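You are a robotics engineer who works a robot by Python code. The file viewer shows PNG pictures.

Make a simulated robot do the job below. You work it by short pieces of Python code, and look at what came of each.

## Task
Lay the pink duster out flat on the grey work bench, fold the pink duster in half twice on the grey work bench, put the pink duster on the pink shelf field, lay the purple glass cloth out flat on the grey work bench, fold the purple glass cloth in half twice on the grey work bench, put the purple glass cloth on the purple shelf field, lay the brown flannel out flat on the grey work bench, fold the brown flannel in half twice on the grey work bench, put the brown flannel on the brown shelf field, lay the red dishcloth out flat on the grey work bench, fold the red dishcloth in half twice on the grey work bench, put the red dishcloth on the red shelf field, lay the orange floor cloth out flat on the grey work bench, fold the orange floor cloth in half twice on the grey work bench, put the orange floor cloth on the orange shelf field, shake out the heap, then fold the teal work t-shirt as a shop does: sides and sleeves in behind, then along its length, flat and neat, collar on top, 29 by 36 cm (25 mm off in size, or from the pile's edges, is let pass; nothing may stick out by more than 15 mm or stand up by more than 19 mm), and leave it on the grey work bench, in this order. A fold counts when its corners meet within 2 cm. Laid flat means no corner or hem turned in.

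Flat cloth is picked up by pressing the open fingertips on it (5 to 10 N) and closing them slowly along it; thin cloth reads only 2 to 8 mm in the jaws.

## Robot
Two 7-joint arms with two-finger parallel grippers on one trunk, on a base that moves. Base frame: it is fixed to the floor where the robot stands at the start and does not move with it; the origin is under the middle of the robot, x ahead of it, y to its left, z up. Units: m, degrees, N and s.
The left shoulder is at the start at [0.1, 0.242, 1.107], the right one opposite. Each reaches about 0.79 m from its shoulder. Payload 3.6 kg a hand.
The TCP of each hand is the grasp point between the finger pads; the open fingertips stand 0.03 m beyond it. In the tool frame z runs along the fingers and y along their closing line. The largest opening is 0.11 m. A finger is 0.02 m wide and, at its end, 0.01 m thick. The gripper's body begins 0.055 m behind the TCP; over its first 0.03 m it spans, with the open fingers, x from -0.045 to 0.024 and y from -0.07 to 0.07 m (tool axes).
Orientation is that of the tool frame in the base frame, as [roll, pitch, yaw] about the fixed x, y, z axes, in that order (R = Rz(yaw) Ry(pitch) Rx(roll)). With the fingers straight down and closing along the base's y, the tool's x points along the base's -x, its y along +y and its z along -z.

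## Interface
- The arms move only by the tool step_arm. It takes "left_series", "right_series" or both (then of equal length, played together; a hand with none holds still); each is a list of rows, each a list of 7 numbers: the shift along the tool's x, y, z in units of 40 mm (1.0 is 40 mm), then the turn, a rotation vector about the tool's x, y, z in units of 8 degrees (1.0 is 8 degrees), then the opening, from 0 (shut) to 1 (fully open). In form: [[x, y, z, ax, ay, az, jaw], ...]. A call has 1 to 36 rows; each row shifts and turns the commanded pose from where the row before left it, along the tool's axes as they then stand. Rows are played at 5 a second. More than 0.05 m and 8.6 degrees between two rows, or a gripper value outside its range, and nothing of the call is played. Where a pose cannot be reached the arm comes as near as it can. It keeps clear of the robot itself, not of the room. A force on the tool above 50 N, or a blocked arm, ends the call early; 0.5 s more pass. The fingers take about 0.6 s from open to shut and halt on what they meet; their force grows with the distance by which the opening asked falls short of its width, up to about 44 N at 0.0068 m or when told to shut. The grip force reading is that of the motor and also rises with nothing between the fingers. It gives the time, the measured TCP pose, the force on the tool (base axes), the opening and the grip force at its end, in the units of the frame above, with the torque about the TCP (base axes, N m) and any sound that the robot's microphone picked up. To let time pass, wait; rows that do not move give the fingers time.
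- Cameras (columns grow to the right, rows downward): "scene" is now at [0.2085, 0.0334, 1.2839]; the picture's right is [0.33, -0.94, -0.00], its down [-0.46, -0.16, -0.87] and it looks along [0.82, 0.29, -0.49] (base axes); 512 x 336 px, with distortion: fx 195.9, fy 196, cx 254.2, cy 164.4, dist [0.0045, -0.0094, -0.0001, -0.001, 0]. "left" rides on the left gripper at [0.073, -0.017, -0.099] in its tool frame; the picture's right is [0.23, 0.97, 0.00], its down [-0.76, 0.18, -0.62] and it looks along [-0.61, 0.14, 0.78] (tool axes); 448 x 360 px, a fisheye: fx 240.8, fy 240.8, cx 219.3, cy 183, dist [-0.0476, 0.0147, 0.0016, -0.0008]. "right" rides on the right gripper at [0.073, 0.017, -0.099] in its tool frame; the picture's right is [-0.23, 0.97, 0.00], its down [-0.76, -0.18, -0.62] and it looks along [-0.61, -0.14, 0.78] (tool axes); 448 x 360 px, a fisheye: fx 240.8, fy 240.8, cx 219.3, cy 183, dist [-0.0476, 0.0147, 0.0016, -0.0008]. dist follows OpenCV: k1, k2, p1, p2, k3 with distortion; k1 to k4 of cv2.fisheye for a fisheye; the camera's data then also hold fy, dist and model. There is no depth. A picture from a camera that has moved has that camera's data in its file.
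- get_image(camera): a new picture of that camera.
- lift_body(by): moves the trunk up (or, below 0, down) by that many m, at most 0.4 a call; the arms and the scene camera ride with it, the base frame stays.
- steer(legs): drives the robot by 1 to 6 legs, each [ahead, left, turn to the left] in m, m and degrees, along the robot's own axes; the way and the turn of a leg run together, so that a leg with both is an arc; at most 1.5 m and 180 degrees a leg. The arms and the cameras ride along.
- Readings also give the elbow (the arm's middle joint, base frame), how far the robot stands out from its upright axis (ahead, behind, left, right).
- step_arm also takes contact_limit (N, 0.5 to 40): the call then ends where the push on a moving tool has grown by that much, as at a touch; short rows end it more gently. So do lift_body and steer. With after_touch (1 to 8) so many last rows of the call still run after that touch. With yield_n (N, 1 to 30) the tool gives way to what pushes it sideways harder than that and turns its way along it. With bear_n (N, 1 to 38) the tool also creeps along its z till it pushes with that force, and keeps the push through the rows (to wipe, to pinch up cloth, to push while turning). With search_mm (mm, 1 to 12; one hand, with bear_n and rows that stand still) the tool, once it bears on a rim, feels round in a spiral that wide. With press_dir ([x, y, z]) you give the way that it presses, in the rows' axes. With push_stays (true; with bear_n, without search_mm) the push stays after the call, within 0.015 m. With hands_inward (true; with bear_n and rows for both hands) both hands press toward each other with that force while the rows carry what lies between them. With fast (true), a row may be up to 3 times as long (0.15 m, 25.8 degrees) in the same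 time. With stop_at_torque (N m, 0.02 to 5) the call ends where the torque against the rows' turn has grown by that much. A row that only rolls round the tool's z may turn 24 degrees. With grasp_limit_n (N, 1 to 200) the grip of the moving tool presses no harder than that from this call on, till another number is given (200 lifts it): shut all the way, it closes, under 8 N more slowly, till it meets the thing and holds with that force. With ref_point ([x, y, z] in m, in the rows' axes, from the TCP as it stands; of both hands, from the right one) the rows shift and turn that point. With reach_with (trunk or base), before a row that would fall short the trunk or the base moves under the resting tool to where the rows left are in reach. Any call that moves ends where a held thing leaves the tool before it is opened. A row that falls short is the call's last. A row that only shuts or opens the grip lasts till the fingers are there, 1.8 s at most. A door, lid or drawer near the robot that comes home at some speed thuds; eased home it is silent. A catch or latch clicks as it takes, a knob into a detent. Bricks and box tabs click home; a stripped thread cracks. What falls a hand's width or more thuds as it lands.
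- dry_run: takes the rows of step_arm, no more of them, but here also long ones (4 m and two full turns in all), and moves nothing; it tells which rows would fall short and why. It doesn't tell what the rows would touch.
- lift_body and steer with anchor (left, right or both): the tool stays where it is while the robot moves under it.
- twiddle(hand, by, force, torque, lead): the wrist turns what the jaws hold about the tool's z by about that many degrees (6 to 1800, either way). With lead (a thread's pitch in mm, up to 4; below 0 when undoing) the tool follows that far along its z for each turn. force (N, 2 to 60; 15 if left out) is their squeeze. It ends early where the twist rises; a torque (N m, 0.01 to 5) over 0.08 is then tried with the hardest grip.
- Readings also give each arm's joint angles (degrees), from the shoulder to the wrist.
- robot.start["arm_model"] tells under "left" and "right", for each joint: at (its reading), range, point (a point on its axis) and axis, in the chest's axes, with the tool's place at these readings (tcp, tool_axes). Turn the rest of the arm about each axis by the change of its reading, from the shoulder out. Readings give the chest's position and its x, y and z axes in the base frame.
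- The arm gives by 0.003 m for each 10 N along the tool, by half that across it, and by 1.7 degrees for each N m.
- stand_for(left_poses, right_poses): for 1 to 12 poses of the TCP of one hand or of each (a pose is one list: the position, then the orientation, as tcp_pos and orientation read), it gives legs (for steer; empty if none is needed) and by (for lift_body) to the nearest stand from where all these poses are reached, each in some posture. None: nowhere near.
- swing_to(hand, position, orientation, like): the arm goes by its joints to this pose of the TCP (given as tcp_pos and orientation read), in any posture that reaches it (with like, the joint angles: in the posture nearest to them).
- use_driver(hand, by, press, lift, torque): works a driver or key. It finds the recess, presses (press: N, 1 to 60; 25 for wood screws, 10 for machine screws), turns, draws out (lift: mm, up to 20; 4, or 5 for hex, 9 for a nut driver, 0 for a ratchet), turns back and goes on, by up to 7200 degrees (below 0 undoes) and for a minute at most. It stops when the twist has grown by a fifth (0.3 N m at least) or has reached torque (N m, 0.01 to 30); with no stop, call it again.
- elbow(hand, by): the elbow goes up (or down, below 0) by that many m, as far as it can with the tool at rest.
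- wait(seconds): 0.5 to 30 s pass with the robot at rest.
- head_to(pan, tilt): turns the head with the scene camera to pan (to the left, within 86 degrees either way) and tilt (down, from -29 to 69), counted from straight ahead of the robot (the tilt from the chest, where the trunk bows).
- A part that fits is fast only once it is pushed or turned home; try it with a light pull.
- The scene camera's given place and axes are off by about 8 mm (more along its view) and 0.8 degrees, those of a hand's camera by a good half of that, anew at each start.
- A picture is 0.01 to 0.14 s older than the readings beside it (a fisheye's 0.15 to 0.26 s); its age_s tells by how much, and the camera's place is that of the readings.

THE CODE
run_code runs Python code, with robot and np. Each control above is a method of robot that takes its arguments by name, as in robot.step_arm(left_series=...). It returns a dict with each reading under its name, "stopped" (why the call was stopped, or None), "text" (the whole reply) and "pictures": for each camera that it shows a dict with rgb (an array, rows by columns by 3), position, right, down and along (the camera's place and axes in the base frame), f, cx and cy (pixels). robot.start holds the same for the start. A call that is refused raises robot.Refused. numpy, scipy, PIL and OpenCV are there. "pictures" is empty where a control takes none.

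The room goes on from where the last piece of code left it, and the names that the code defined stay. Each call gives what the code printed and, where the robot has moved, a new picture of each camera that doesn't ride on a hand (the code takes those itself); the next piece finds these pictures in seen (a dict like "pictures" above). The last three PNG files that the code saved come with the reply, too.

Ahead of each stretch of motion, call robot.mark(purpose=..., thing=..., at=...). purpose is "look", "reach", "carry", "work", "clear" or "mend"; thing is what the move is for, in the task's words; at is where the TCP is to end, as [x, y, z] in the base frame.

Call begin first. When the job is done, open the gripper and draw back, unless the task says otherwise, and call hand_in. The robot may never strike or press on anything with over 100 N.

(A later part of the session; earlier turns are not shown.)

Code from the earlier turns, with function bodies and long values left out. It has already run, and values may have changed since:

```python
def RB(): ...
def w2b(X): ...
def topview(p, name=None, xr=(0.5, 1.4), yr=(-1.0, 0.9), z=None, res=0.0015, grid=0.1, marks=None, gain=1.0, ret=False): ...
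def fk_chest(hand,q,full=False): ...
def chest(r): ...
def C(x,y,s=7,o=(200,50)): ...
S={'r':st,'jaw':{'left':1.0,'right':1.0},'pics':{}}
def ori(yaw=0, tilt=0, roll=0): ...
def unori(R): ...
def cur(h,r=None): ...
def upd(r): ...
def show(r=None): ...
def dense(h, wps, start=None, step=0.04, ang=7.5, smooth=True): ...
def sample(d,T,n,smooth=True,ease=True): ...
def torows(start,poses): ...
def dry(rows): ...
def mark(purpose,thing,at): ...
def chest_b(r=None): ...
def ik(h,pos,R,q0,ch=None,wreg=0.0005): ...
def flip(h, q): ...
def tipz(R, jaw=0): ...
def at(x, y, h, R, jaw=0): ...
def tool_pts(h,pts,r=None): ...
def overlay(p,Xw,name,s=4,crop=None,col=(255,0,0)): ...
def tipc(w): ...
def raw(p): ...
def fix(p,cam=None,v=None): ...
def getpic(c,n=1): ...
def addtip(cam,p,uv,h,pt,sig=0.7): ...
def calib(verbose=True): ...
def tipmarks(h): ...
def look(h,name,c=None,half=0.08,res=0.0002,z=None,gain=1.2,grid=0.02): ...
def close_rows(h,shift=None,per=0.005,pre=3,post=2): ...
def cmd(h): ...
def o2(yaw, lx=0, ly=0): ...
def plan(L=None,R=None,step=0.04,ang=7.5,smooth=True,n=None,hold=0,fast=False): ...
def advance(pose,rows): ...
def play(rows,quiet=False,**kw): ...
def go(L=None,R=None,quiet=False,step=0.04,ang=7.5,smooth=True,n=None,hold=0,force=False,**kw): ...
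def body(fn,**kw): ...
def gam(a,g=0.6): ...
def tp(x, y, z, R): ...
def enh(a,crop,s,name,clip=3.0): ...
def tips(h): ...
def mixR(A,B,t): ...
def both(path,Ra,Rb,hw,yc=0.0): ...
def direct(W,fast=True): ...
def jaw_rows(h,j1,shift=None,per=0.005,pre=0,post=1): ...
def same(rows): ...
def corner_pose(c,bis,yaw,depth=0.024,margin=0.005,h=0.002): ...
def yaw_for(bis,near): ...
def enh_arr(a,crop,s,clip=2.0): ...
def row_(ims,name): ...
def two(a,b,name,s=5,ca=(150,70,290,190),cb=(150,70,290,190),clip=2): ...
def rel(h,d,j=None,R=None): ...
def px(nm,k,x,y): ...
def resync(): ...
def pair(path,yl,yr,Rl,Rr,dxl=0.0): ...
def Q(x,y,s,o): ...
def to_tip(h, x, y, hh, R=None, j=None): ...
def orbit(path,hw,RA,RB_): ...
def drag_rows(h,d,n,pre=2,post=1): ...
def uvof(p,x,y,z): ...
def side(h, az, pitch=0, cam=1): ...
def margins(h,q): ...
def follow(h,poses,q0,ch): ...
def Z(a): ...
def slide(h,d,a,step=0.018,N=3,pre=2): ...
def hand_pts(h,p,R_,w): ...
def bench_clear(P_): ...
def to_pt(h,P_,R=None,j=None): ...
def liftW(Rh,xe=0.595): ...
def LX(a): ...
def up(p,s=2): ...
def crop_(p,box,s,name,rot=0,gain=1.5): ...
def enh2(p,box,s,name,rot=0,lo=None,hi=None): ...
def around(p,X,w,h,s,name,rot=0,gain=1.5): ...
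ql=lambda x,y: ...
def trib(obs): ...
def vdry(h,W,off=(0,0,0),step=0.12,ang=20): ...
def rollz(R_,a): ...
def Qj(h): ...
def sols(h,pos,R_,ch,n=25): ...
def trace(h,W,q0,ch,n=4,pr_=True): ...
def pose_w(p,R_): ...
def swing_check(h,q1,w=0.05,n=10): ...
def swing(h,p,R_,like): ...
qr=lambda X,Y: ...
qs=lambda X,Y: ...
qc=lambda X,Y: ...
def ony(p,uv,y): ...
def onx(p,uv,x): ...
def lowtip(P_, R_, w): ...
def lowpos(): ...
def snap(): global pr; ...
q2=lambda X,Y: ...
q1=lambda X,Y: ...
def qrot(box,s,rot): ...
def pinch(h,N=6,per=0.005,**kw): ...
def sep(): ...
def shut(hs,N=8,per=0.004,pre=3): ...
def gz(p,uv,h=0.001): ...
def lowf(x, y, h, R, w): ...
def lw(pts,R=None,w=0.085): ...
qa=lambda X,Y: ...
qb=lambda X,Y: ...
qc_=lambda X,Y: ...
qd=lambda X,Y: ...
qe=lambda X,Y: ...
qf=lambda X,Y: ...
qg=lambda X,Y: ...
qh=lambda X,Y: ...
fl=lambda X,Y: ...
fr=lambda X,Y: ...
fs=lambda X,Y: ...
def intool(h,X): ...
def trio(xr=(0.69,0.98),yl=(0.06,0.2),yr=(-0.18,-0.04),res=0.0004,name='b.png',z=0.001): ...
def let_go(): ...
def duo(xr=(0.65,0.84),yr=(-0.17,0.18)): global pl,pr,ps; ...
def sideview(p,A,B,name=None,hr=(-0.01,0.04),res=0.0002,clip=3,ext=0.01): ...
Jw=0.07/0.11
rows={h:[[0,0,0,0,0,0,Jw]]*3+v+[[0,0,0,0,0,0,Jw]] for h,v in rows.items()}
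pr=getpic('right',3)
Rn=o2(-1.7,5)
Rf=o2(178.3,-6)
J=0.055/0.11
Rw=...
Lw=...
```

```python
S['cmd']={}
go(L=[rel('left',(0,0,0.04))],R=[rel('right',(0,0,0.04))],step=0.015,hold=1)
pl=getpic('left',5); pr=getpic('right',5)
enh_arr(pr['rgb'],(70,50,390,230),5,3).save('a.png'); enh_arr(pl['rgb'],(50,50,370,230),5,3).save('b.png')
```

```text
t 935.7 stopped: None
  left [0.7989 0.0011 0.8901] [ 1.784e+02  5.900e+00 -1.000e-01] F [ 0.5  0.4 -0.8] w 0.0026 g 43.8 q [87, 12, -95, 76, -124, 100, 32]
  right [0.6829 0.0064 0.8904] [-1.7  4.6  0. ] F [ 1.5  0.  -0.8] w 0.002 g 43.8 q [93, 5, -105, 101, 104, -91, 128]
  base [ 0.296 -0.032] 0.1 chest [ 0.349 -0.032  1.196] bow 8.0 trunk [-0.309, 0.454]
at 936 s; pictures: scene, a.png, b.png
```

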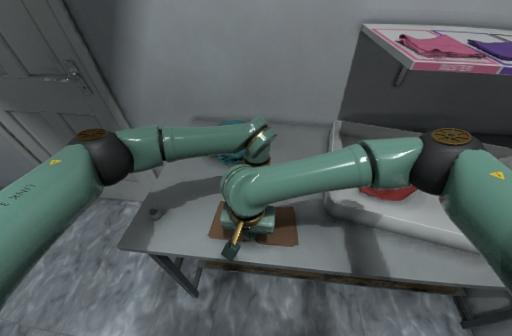

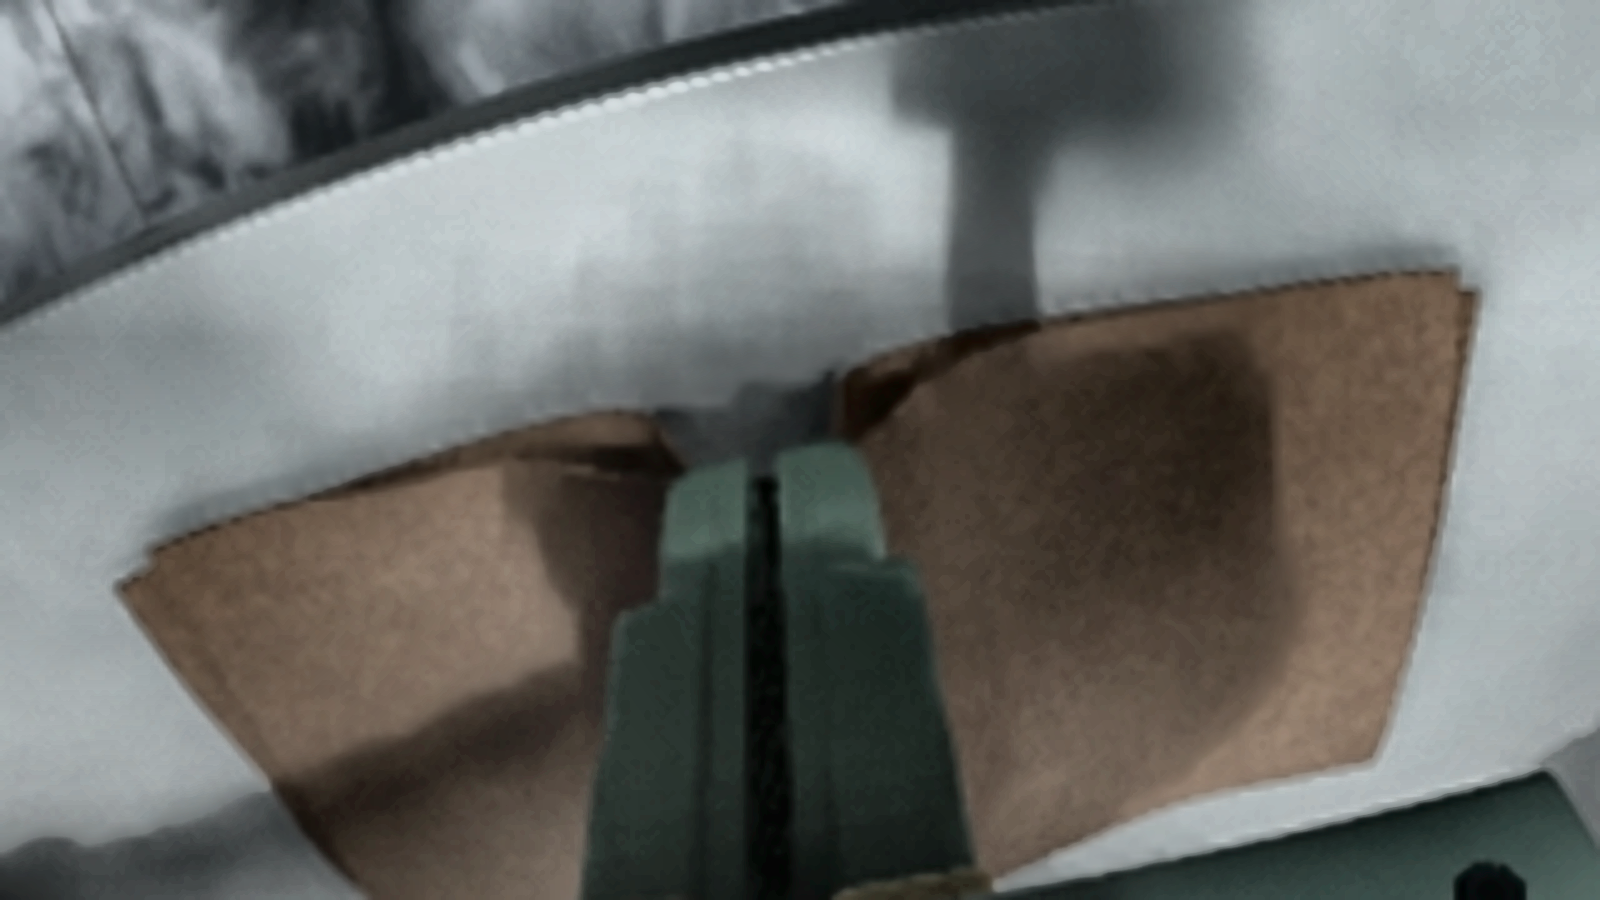

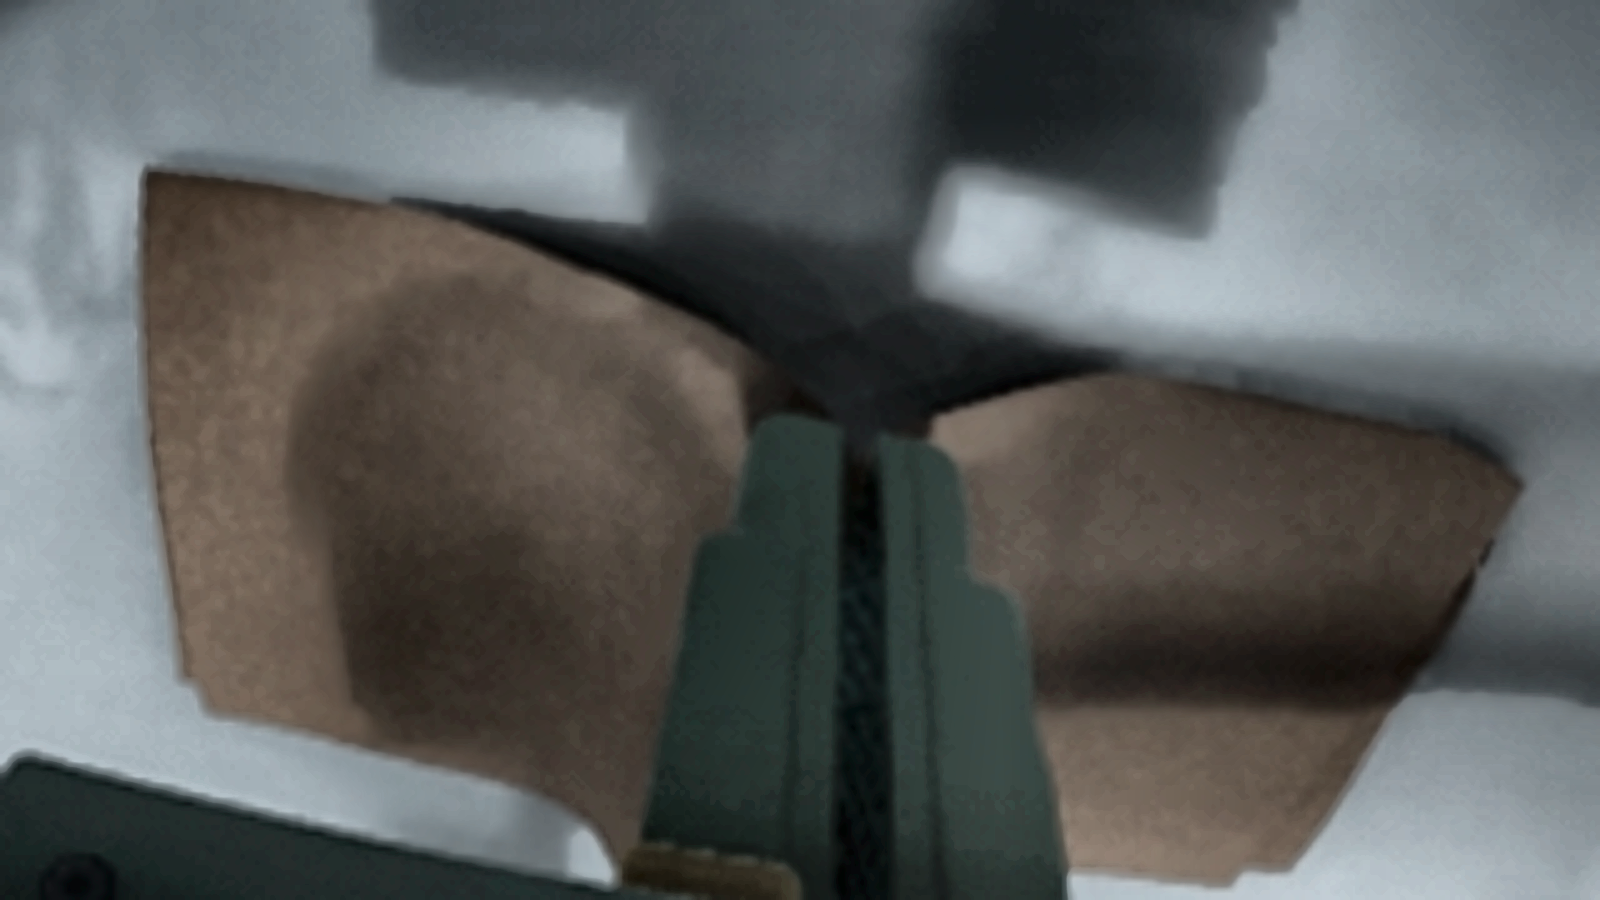

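```python
q=lambda X,Y:(70+X/5-.5,50+Y/5-.5)
for n,uv in dict(Lbot=(1479,293),Ltop=(1460,268),Lfoot=(838,376),Rfoot=(655,412),Rbot=(116,586),Rtop=(150,552)).items(): print(n,gz(pr,q(*uv),0.001)[0].round(4))
print(tips('right'))
sideview(pr,(0.683,0.07),(0.680,-0.06),'a.png',hr=(-0.01,0.07),res=0.00012)
```

```text
Lbot [0.6946 0.1292 0.821 ]
Ltop [0.6894 0.1249 0.821 ]
Lfoot [0.6897 0.0179 0.821 ]
Rfoot [ 0.6885 -0.011   0.821 ]
Rbot [ 0.6923 -0.1213  0.821 ]
Rtop [ 0.6876 -0.1092  0.821 ]
[0.68531618 0.00635196 0.86049663]
at 936 s; pictures: a.png
```

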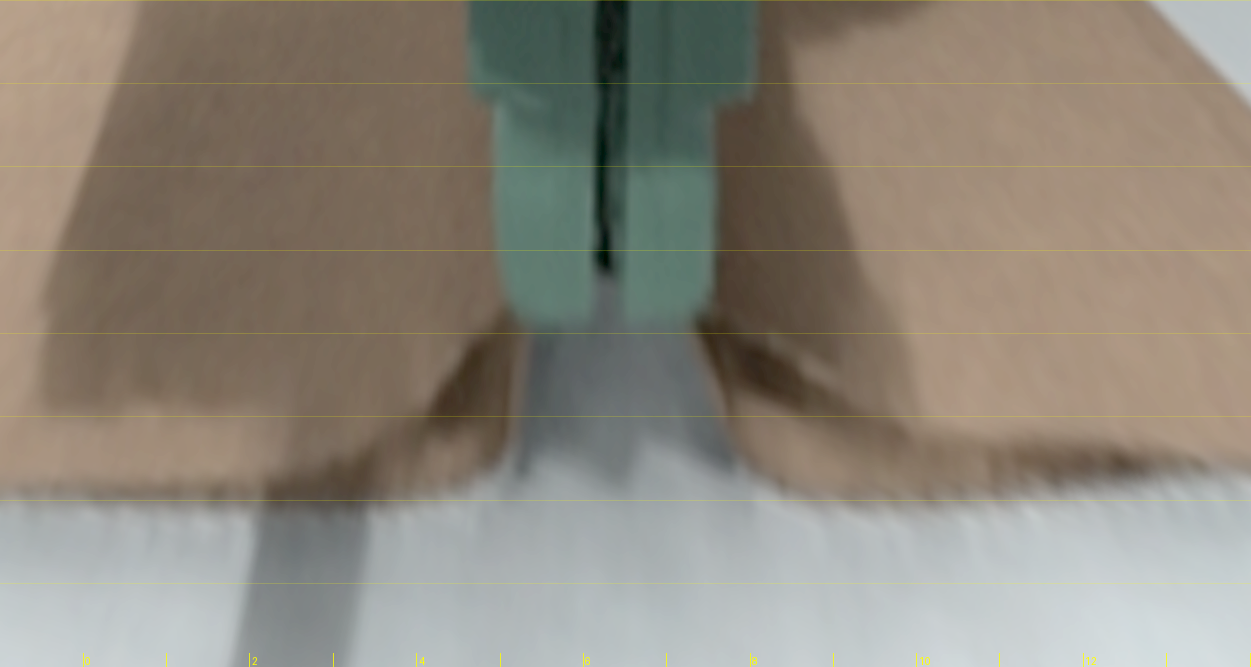

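```python
mark('mend','brown flannel',at(0.690,0.004,0.016,Rn))
go(L=[rel('left',(0,0,-0.008)),rel('left',(0,0,-0.024))],R=[rel('right',(0.0,-0.001,-0.008),0.02/0.11),rel('right',(0.0045,-0.0022,-0.024),0.030/0.11)],step=0.006,hold=2)
pr=getpic('right',5); pl=getpic('left',3)
enh_arr(pr['rgb'],(70,50,390,230),5,3).save('a.png')
sideview(pr,(0.689,0.07),(0.688,-0.06),'b.png',hr=(-0.01,0.07),res=0.00012)
```

```text
t 938.1 stopped: None
  left [0.7991 0.0017 0.8653] [ 1.784e+02  5.900e+00 -1.000e-01] F [0.5 1.1 0.7] w 0.0026 g 43.9 q [85, 11, -96, 74, -125, 98, 32]
  right [0.6895 0.0036 0.8664] [-1.7  4.5  0.1] F [ 1.4 -0.   1.3] w 0.0301 g 0.5 q [90, 5, -106, 99, 100, -90, 126]
  base [ 0.296 -0.032] 0.1 chest [ 0.349 -0.032  1.196] bow 8.1 trunk [-0.309, 0.454]
at 938 s; pictures: scene, a.png, b.png
```

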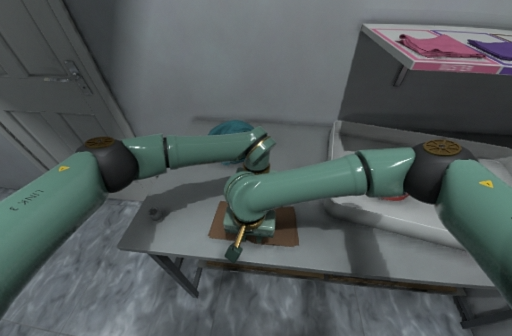

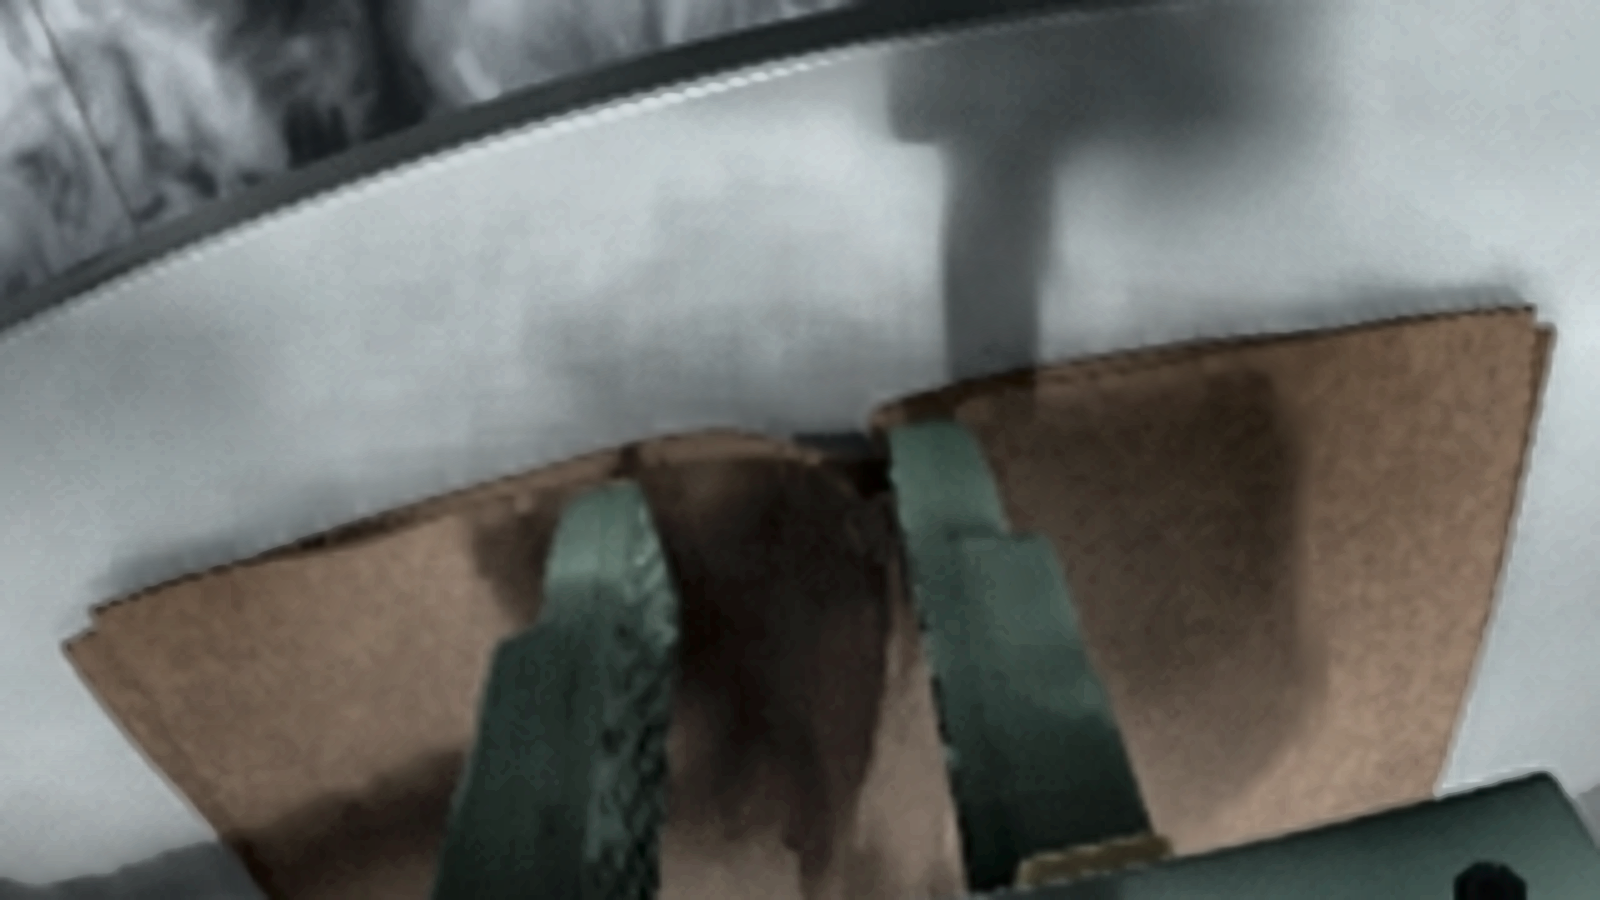

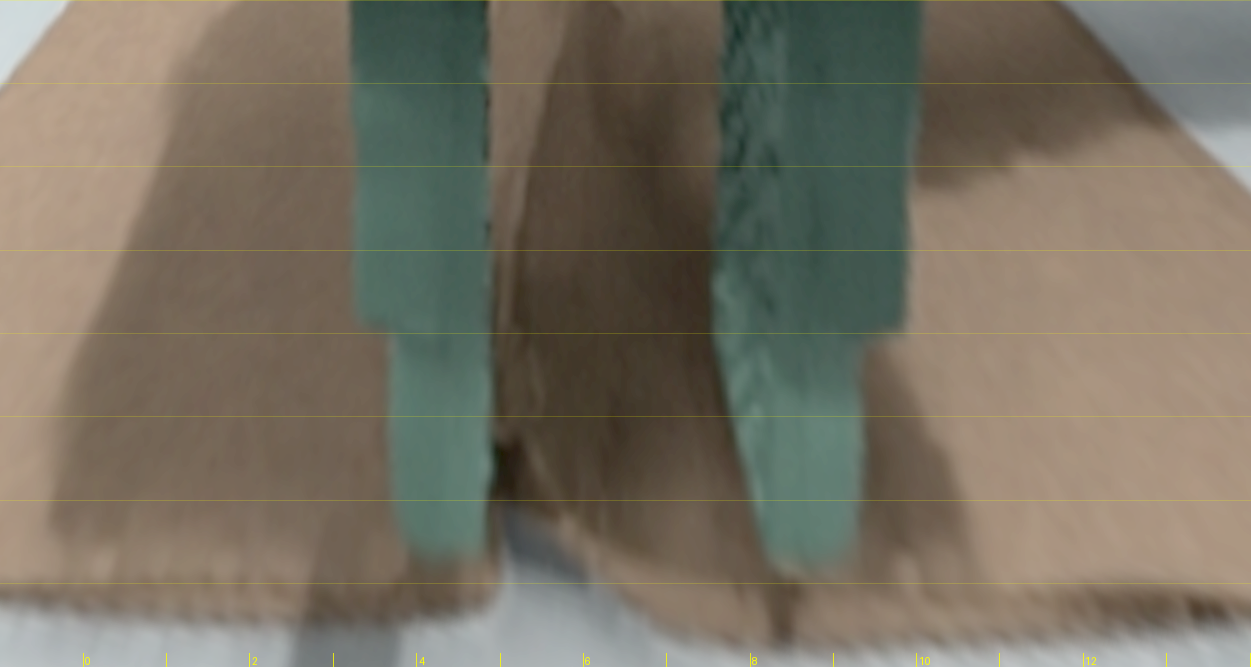

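```python
go(L=[rel('left',(0,0,0.018))],R=[rel('right',(0,0,0.016),0.032/0.11),rel('right',(0,0.003,0.024),0.052/0.11)],step=0.008,hold=2)
pr=getpic('right',6); pl=getpic('left',3)
enh_arr(pr['rgb'],(130,80,330,230),7,4).save('a.png')
sideview(pr,(0.687,0.07),(0.686,-0.06),'b.png',hr=(-0.01,0.07),res=0.00012)
```

```text
t 939.4 stopped: None
  left [0.7983 0.0012 0.8838] [ 1.784e+02  5.900e+00 -1.000e-01] F [-0.   0.4  0.4] w 0.0026 g 44.3 q [87, 12, -96, 75, -124, 99, 32]
  right [0.6876 0.0072 0.8901] [-1.6  4.4  0.1] F [ 0.2 -0.2  0.5] w 0.0522 g 0.0 q [92, 5, -105, 100, 104, -91, 127]
  base [ 0.296 -0.032] 0.1 chest [ 0.349 -0.032  1.196] bow 8.1 trunk [-0.309, 0.454]
at 939 s; pictures: scene, a.png, b.png
```

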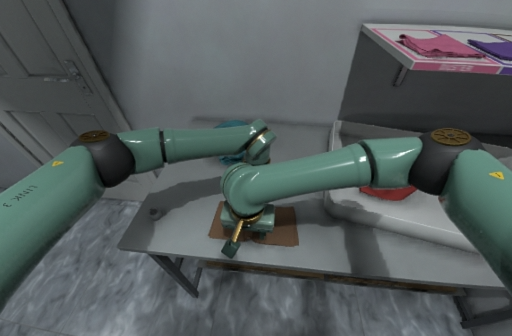

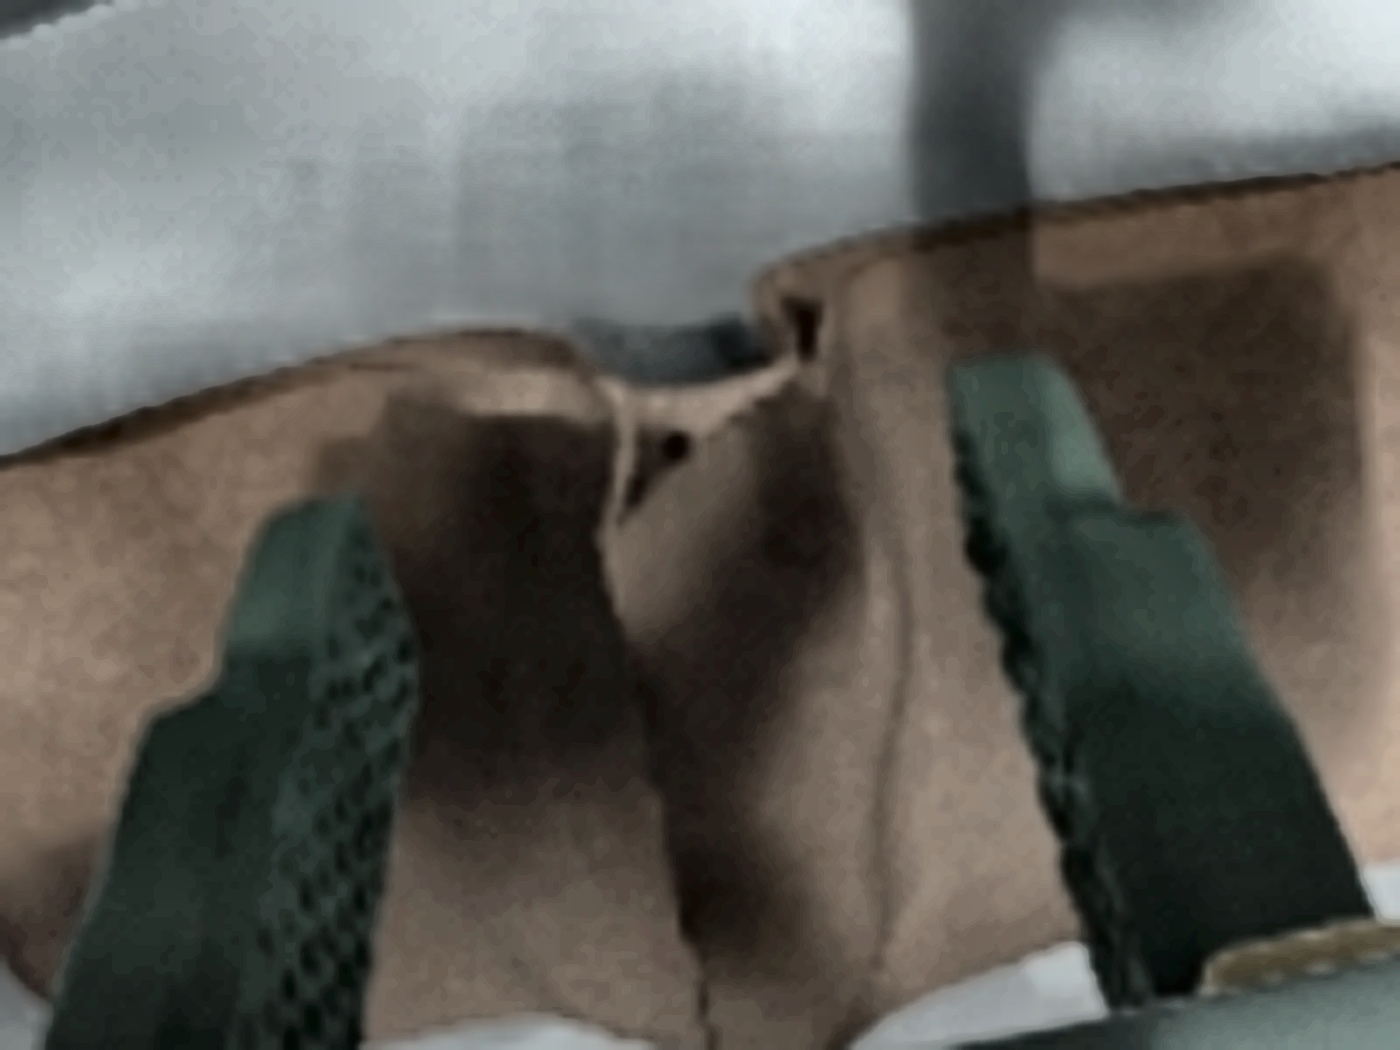

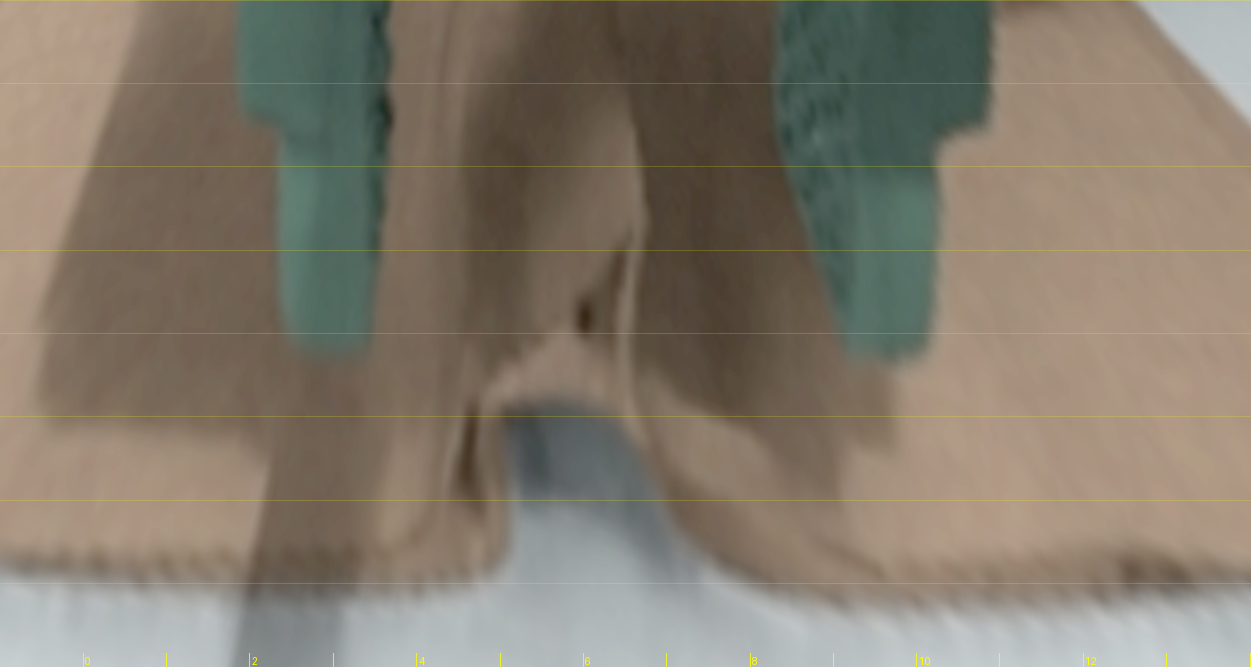

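```python
J=0.054/0.11
mark('mend','brown flannel',at(0.697,0.005,0.002,Rn))
go(L=[rel('left',(0,0,-0.006))],R=[to_tip('right',0.696,0.005,0.02,Rn,J),to_tip('right',0.6965,0.005,0.004,Rn,J)],step=0.01,hold=1,quiet=True)
pr0=getpic('right',3)
r=shut(['right'],N=5,per=0.006,pre=4)
pr=getpic('right',5); pl=getpic('left',3)
row_([enh_arr(pr0['rgb'],(140,90,320,230),5,4),enh_arr(pr['rgb'],(140,90,320,230),5,4)],'b.png')
duo(); print(tips('left'),tips('right'))
```

```text
t 950.4 stopped: None
  left [ 0.7997 -0.0013  0.8775] [ 1.784e+02  5.900e+00 -1.000e-01] F [0.1 0.  0. ] w 0.0026 g 44.4 q [86, 11, -96, 75, -124, 99, 32]
  right [0.6927 0.0044 0.8537] [-2.1  5.1  0.2] F [-0.5 -0.4  3.6] w 0.0055 g 4.7 q [88, 5, -107, 97, 98, -88, 125]
  base [ 0.296 -0.032] 0.1 chest [ 0.349 -0.032  1.196] bow 8.0 trunk [-0.309, 0.454]
[ 0.79657738 -0.00114131  0.84765896] [0.69539264 0.00438219 0.82381895]
at 950 s; pictures: scene, b.png, a.png
```

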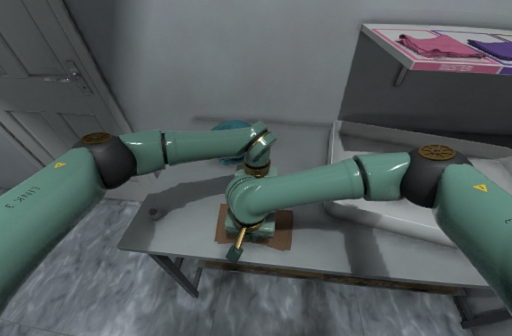

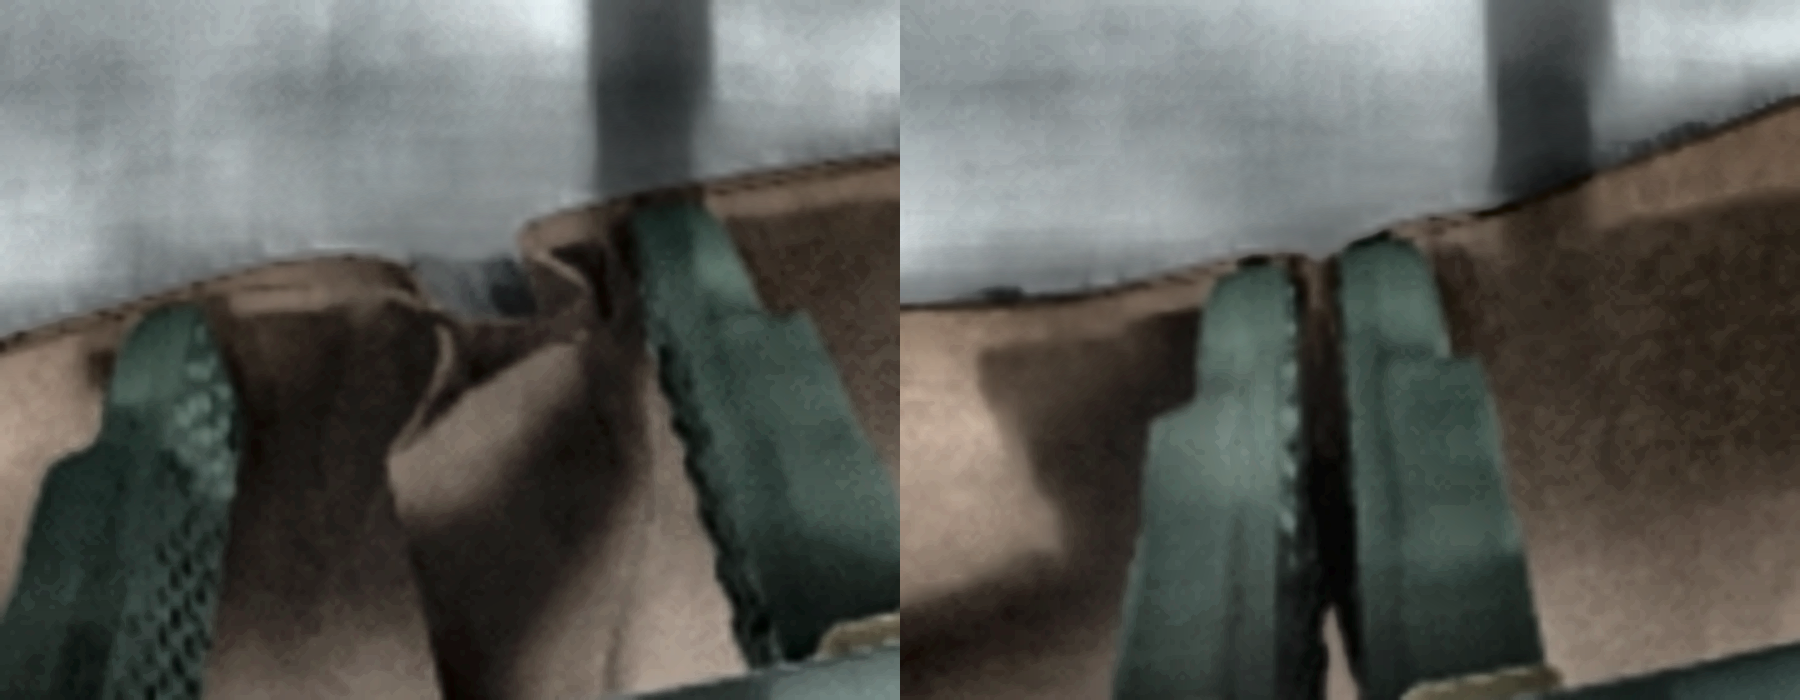

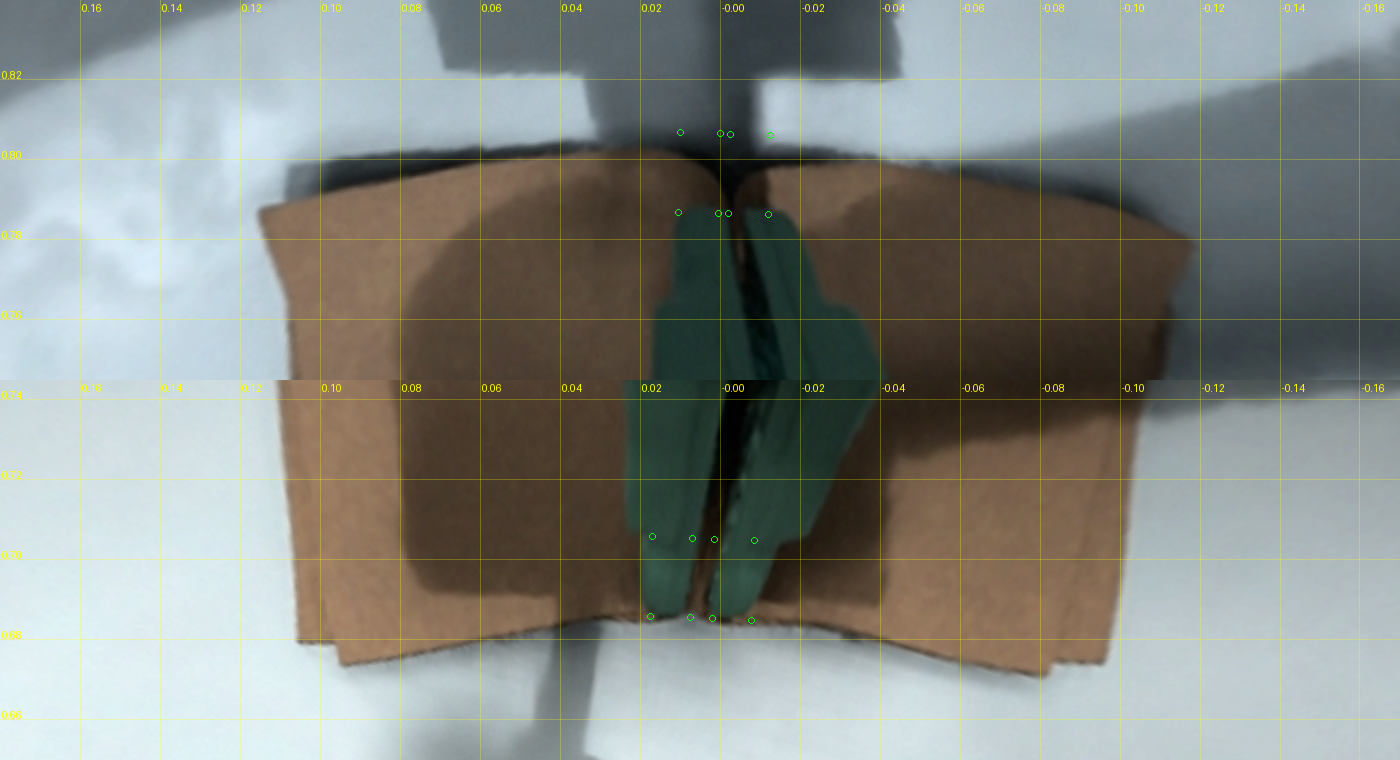

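```python
S['cmd']={}
Rl=o2(278); Rr=o2(75)
mark('mend','brown flannel',at(0.733,-0.083,0.003,Rr))
go(L=[rel('left',(0,0,-0.002),0.2)],R=[rel('right',(0,0,0.005),0.2)],quiet=True,hold=1)
Lw=[rel('left',(0.012,0,0.025),0.3),(at(0.795,0.04,0.065,o2(210,-5),0.5),o2(210,-5),0.5),(at(0.745,0.088,0.05,o2(265),Jw),o2(265),Jw),(at(0.737,0.090,0.02,Rl,Jw),Rl,Jw)]
Rw=[rel('right',(-0.022,0,0.035),0.3),(at(0.68,-0.035,0.07,o2(22,4),0.5),o2(22,4),0.5),(at(0.726,-0.08,0.05,o2(66),Jw),o2(66),Jw),(at(0.732,-0.083,0.02,Rr,Jw),Rr,Jw)]
go(L=Lw,R=Rw,step=0.03,hold=1)
ps=getpic('scene',4); pl=getpic('left',3); pr=getpic('right',3)
trio(xr=(0.65,0.84),yl=(0.02,0.15),yr=(-0.15,-0.02),res=0.00033,z=0.002)
```

```text
t 955.2 stopped: None
  left [0.7354 0.0916 0.8683] [-81.7  -0.   -0.1] F [ 0.7 -0.1 -0.3] w 0.0698 g 0.0 q [72, 33, -83, 106, -147, 108, 135]
  right [ 0.7326 -0.0844  0.8671] [75.2  0.1  0.2] F [-0.1 -0.3 -0.2] w 0.0703 g 0.0 q [83, 21, -96, 100, 103, -97, 35]
  base [ 0.296 -0.032] 0.1 chest [ 0.349 -0.032  1.195] bow 8.1 trunk [-0.309, 0.454]
at 955 s; pictures: scene, b.png
```

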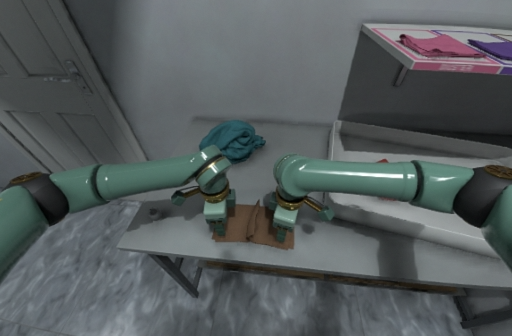

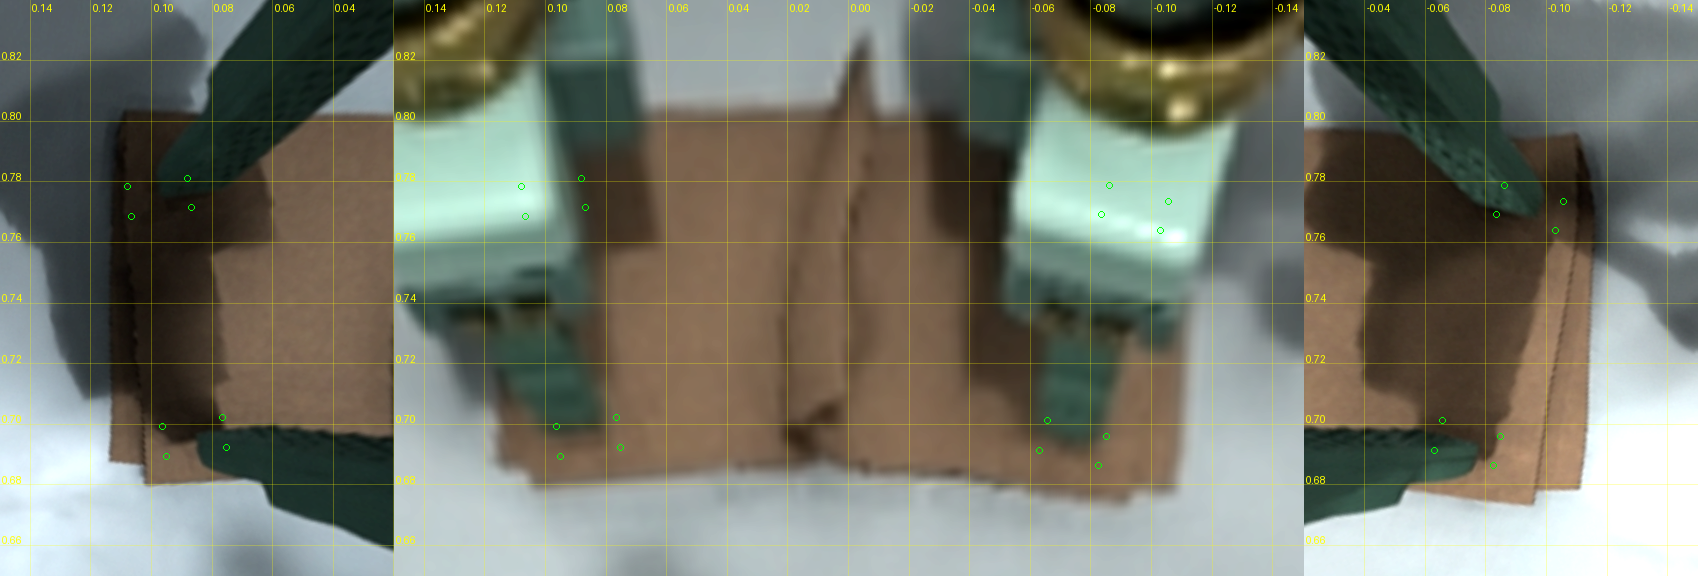

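```python
go(L=[to_tip('left',0.737,0.096,0.004,o2(274),Jw)],R=[to_tip('right',0.733,-0.094,0.004,o2(83),Jw)],step=0.012,quiet=True)
Lw=[rel('left',(0.001,0.043,0),R=o2(265))]; Rw=[rel('right',(0.001,-0.0435,0),R=o2(92.5))]
rows=plan(L=Lw,R=Rw,step=0.005,ang=2,smooth=False)
rows={h:[[0,0,0,0,0,0,Jw]]*3+v+[[0,0,0,0,0,0,Jw]] for h,v in rows.items()}
r=play(rows,bear_n=4)
ps=getpic('scene',4); pl=getpic('left',3); pr=getpic('right',3)
trio(xr=(0.65,0.84),yl=(0.06,0.18),yr=(-0.17,-0.05),res=0.00033,z=0.002)
```

```text
t 959.3 stopped: None
  left [0.737  0.1388 0.8538] [-94.7   0.3   0.1] F [-0.3 -1.7  3.5] w 0.0698 g 0.1 q [72, 40, -84, 107, -144, 102, 120]
  right [ 0.7347 -0.1368  0.8531] [92.7  0.2 -0.2] F [-0.1  1.6  3.2] w 0.0703 g 0.0 q [80, 30, -95, 103, 100, -96, 12]
  base [ 0.296 -0.032] 0.1 chest [ 0.348 -0.032  1.195] bow 8.0 trunk [-0.309, 0.454]
at 959 s; pictures: scene, b.png
```

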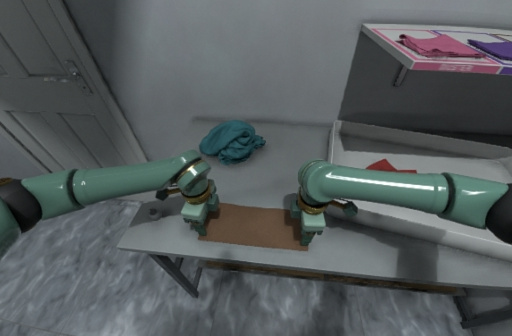

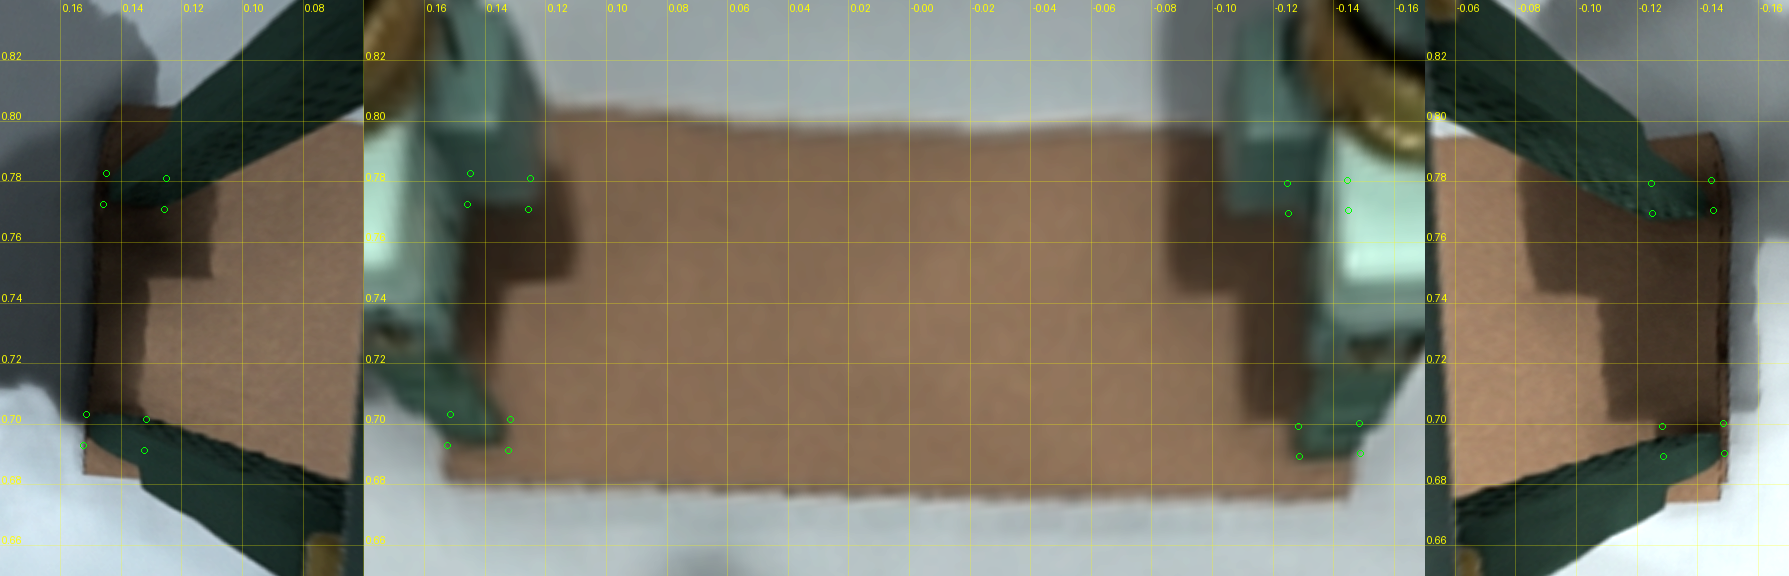

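```python
Rn=o2(-1.3,2); Rf=o2(178.7,-7); J=0.055/0.11; S['cmd']={}
mark('reach','brown flannel',(0.79,0.0,0.865))
Rw=[rel('right',(0,0,0.015)),(at(0.72,-0.095,0.04,o2(55,0),0.55),o2(55,0),0.55),(at(0.69,-0.012,0.033,o2(5,2),J),o2(5,2),J),(at(0.686,0.003,0.016,Rn,J),Rn,J)]
Lw=[rel('left',(0,0,0.015)),(at(0.765,0.10,0.04,o2(232,-2),0.55),o2(232,-2),0.55),(at(0.789,0.016,0.033,o2(185,-7),J),o2(185,-7),J),(at(0.789,0.0,0.016,Rf,J),Rf,J)]
r=go(L=Lw,R=Rw,step=0.03,hold=1)
duo(); enh_arr(pr['rgb'],(130,90,330,200),7,4).save('b.png')
```

```text
t 962.6 stopped: None
  left [ 7.924e-01 -4.000e-04  8.643e-01] [178.4   7.3  -0.4] F [-0.3 -0.3 -0.2] w 0.0546 g 0.1 q [85, 11, -97, 74, -123, 98, 32]
  right [0.6848 0.0052 0.8638] [-1.2  1.5 -0.4] F [ 0.1 -0.7  0.2] w 0.0552 g 0.1 q [90, 5, -106, 97, 104, -89, 123]
  base [ 0.296 -0.032] 0.1 chest [ 0.349 -0.032  1.195] bow 8.1 trunk [-0.309, 0.454]
at 963 s; pictures: scene, a.png, b.png
```

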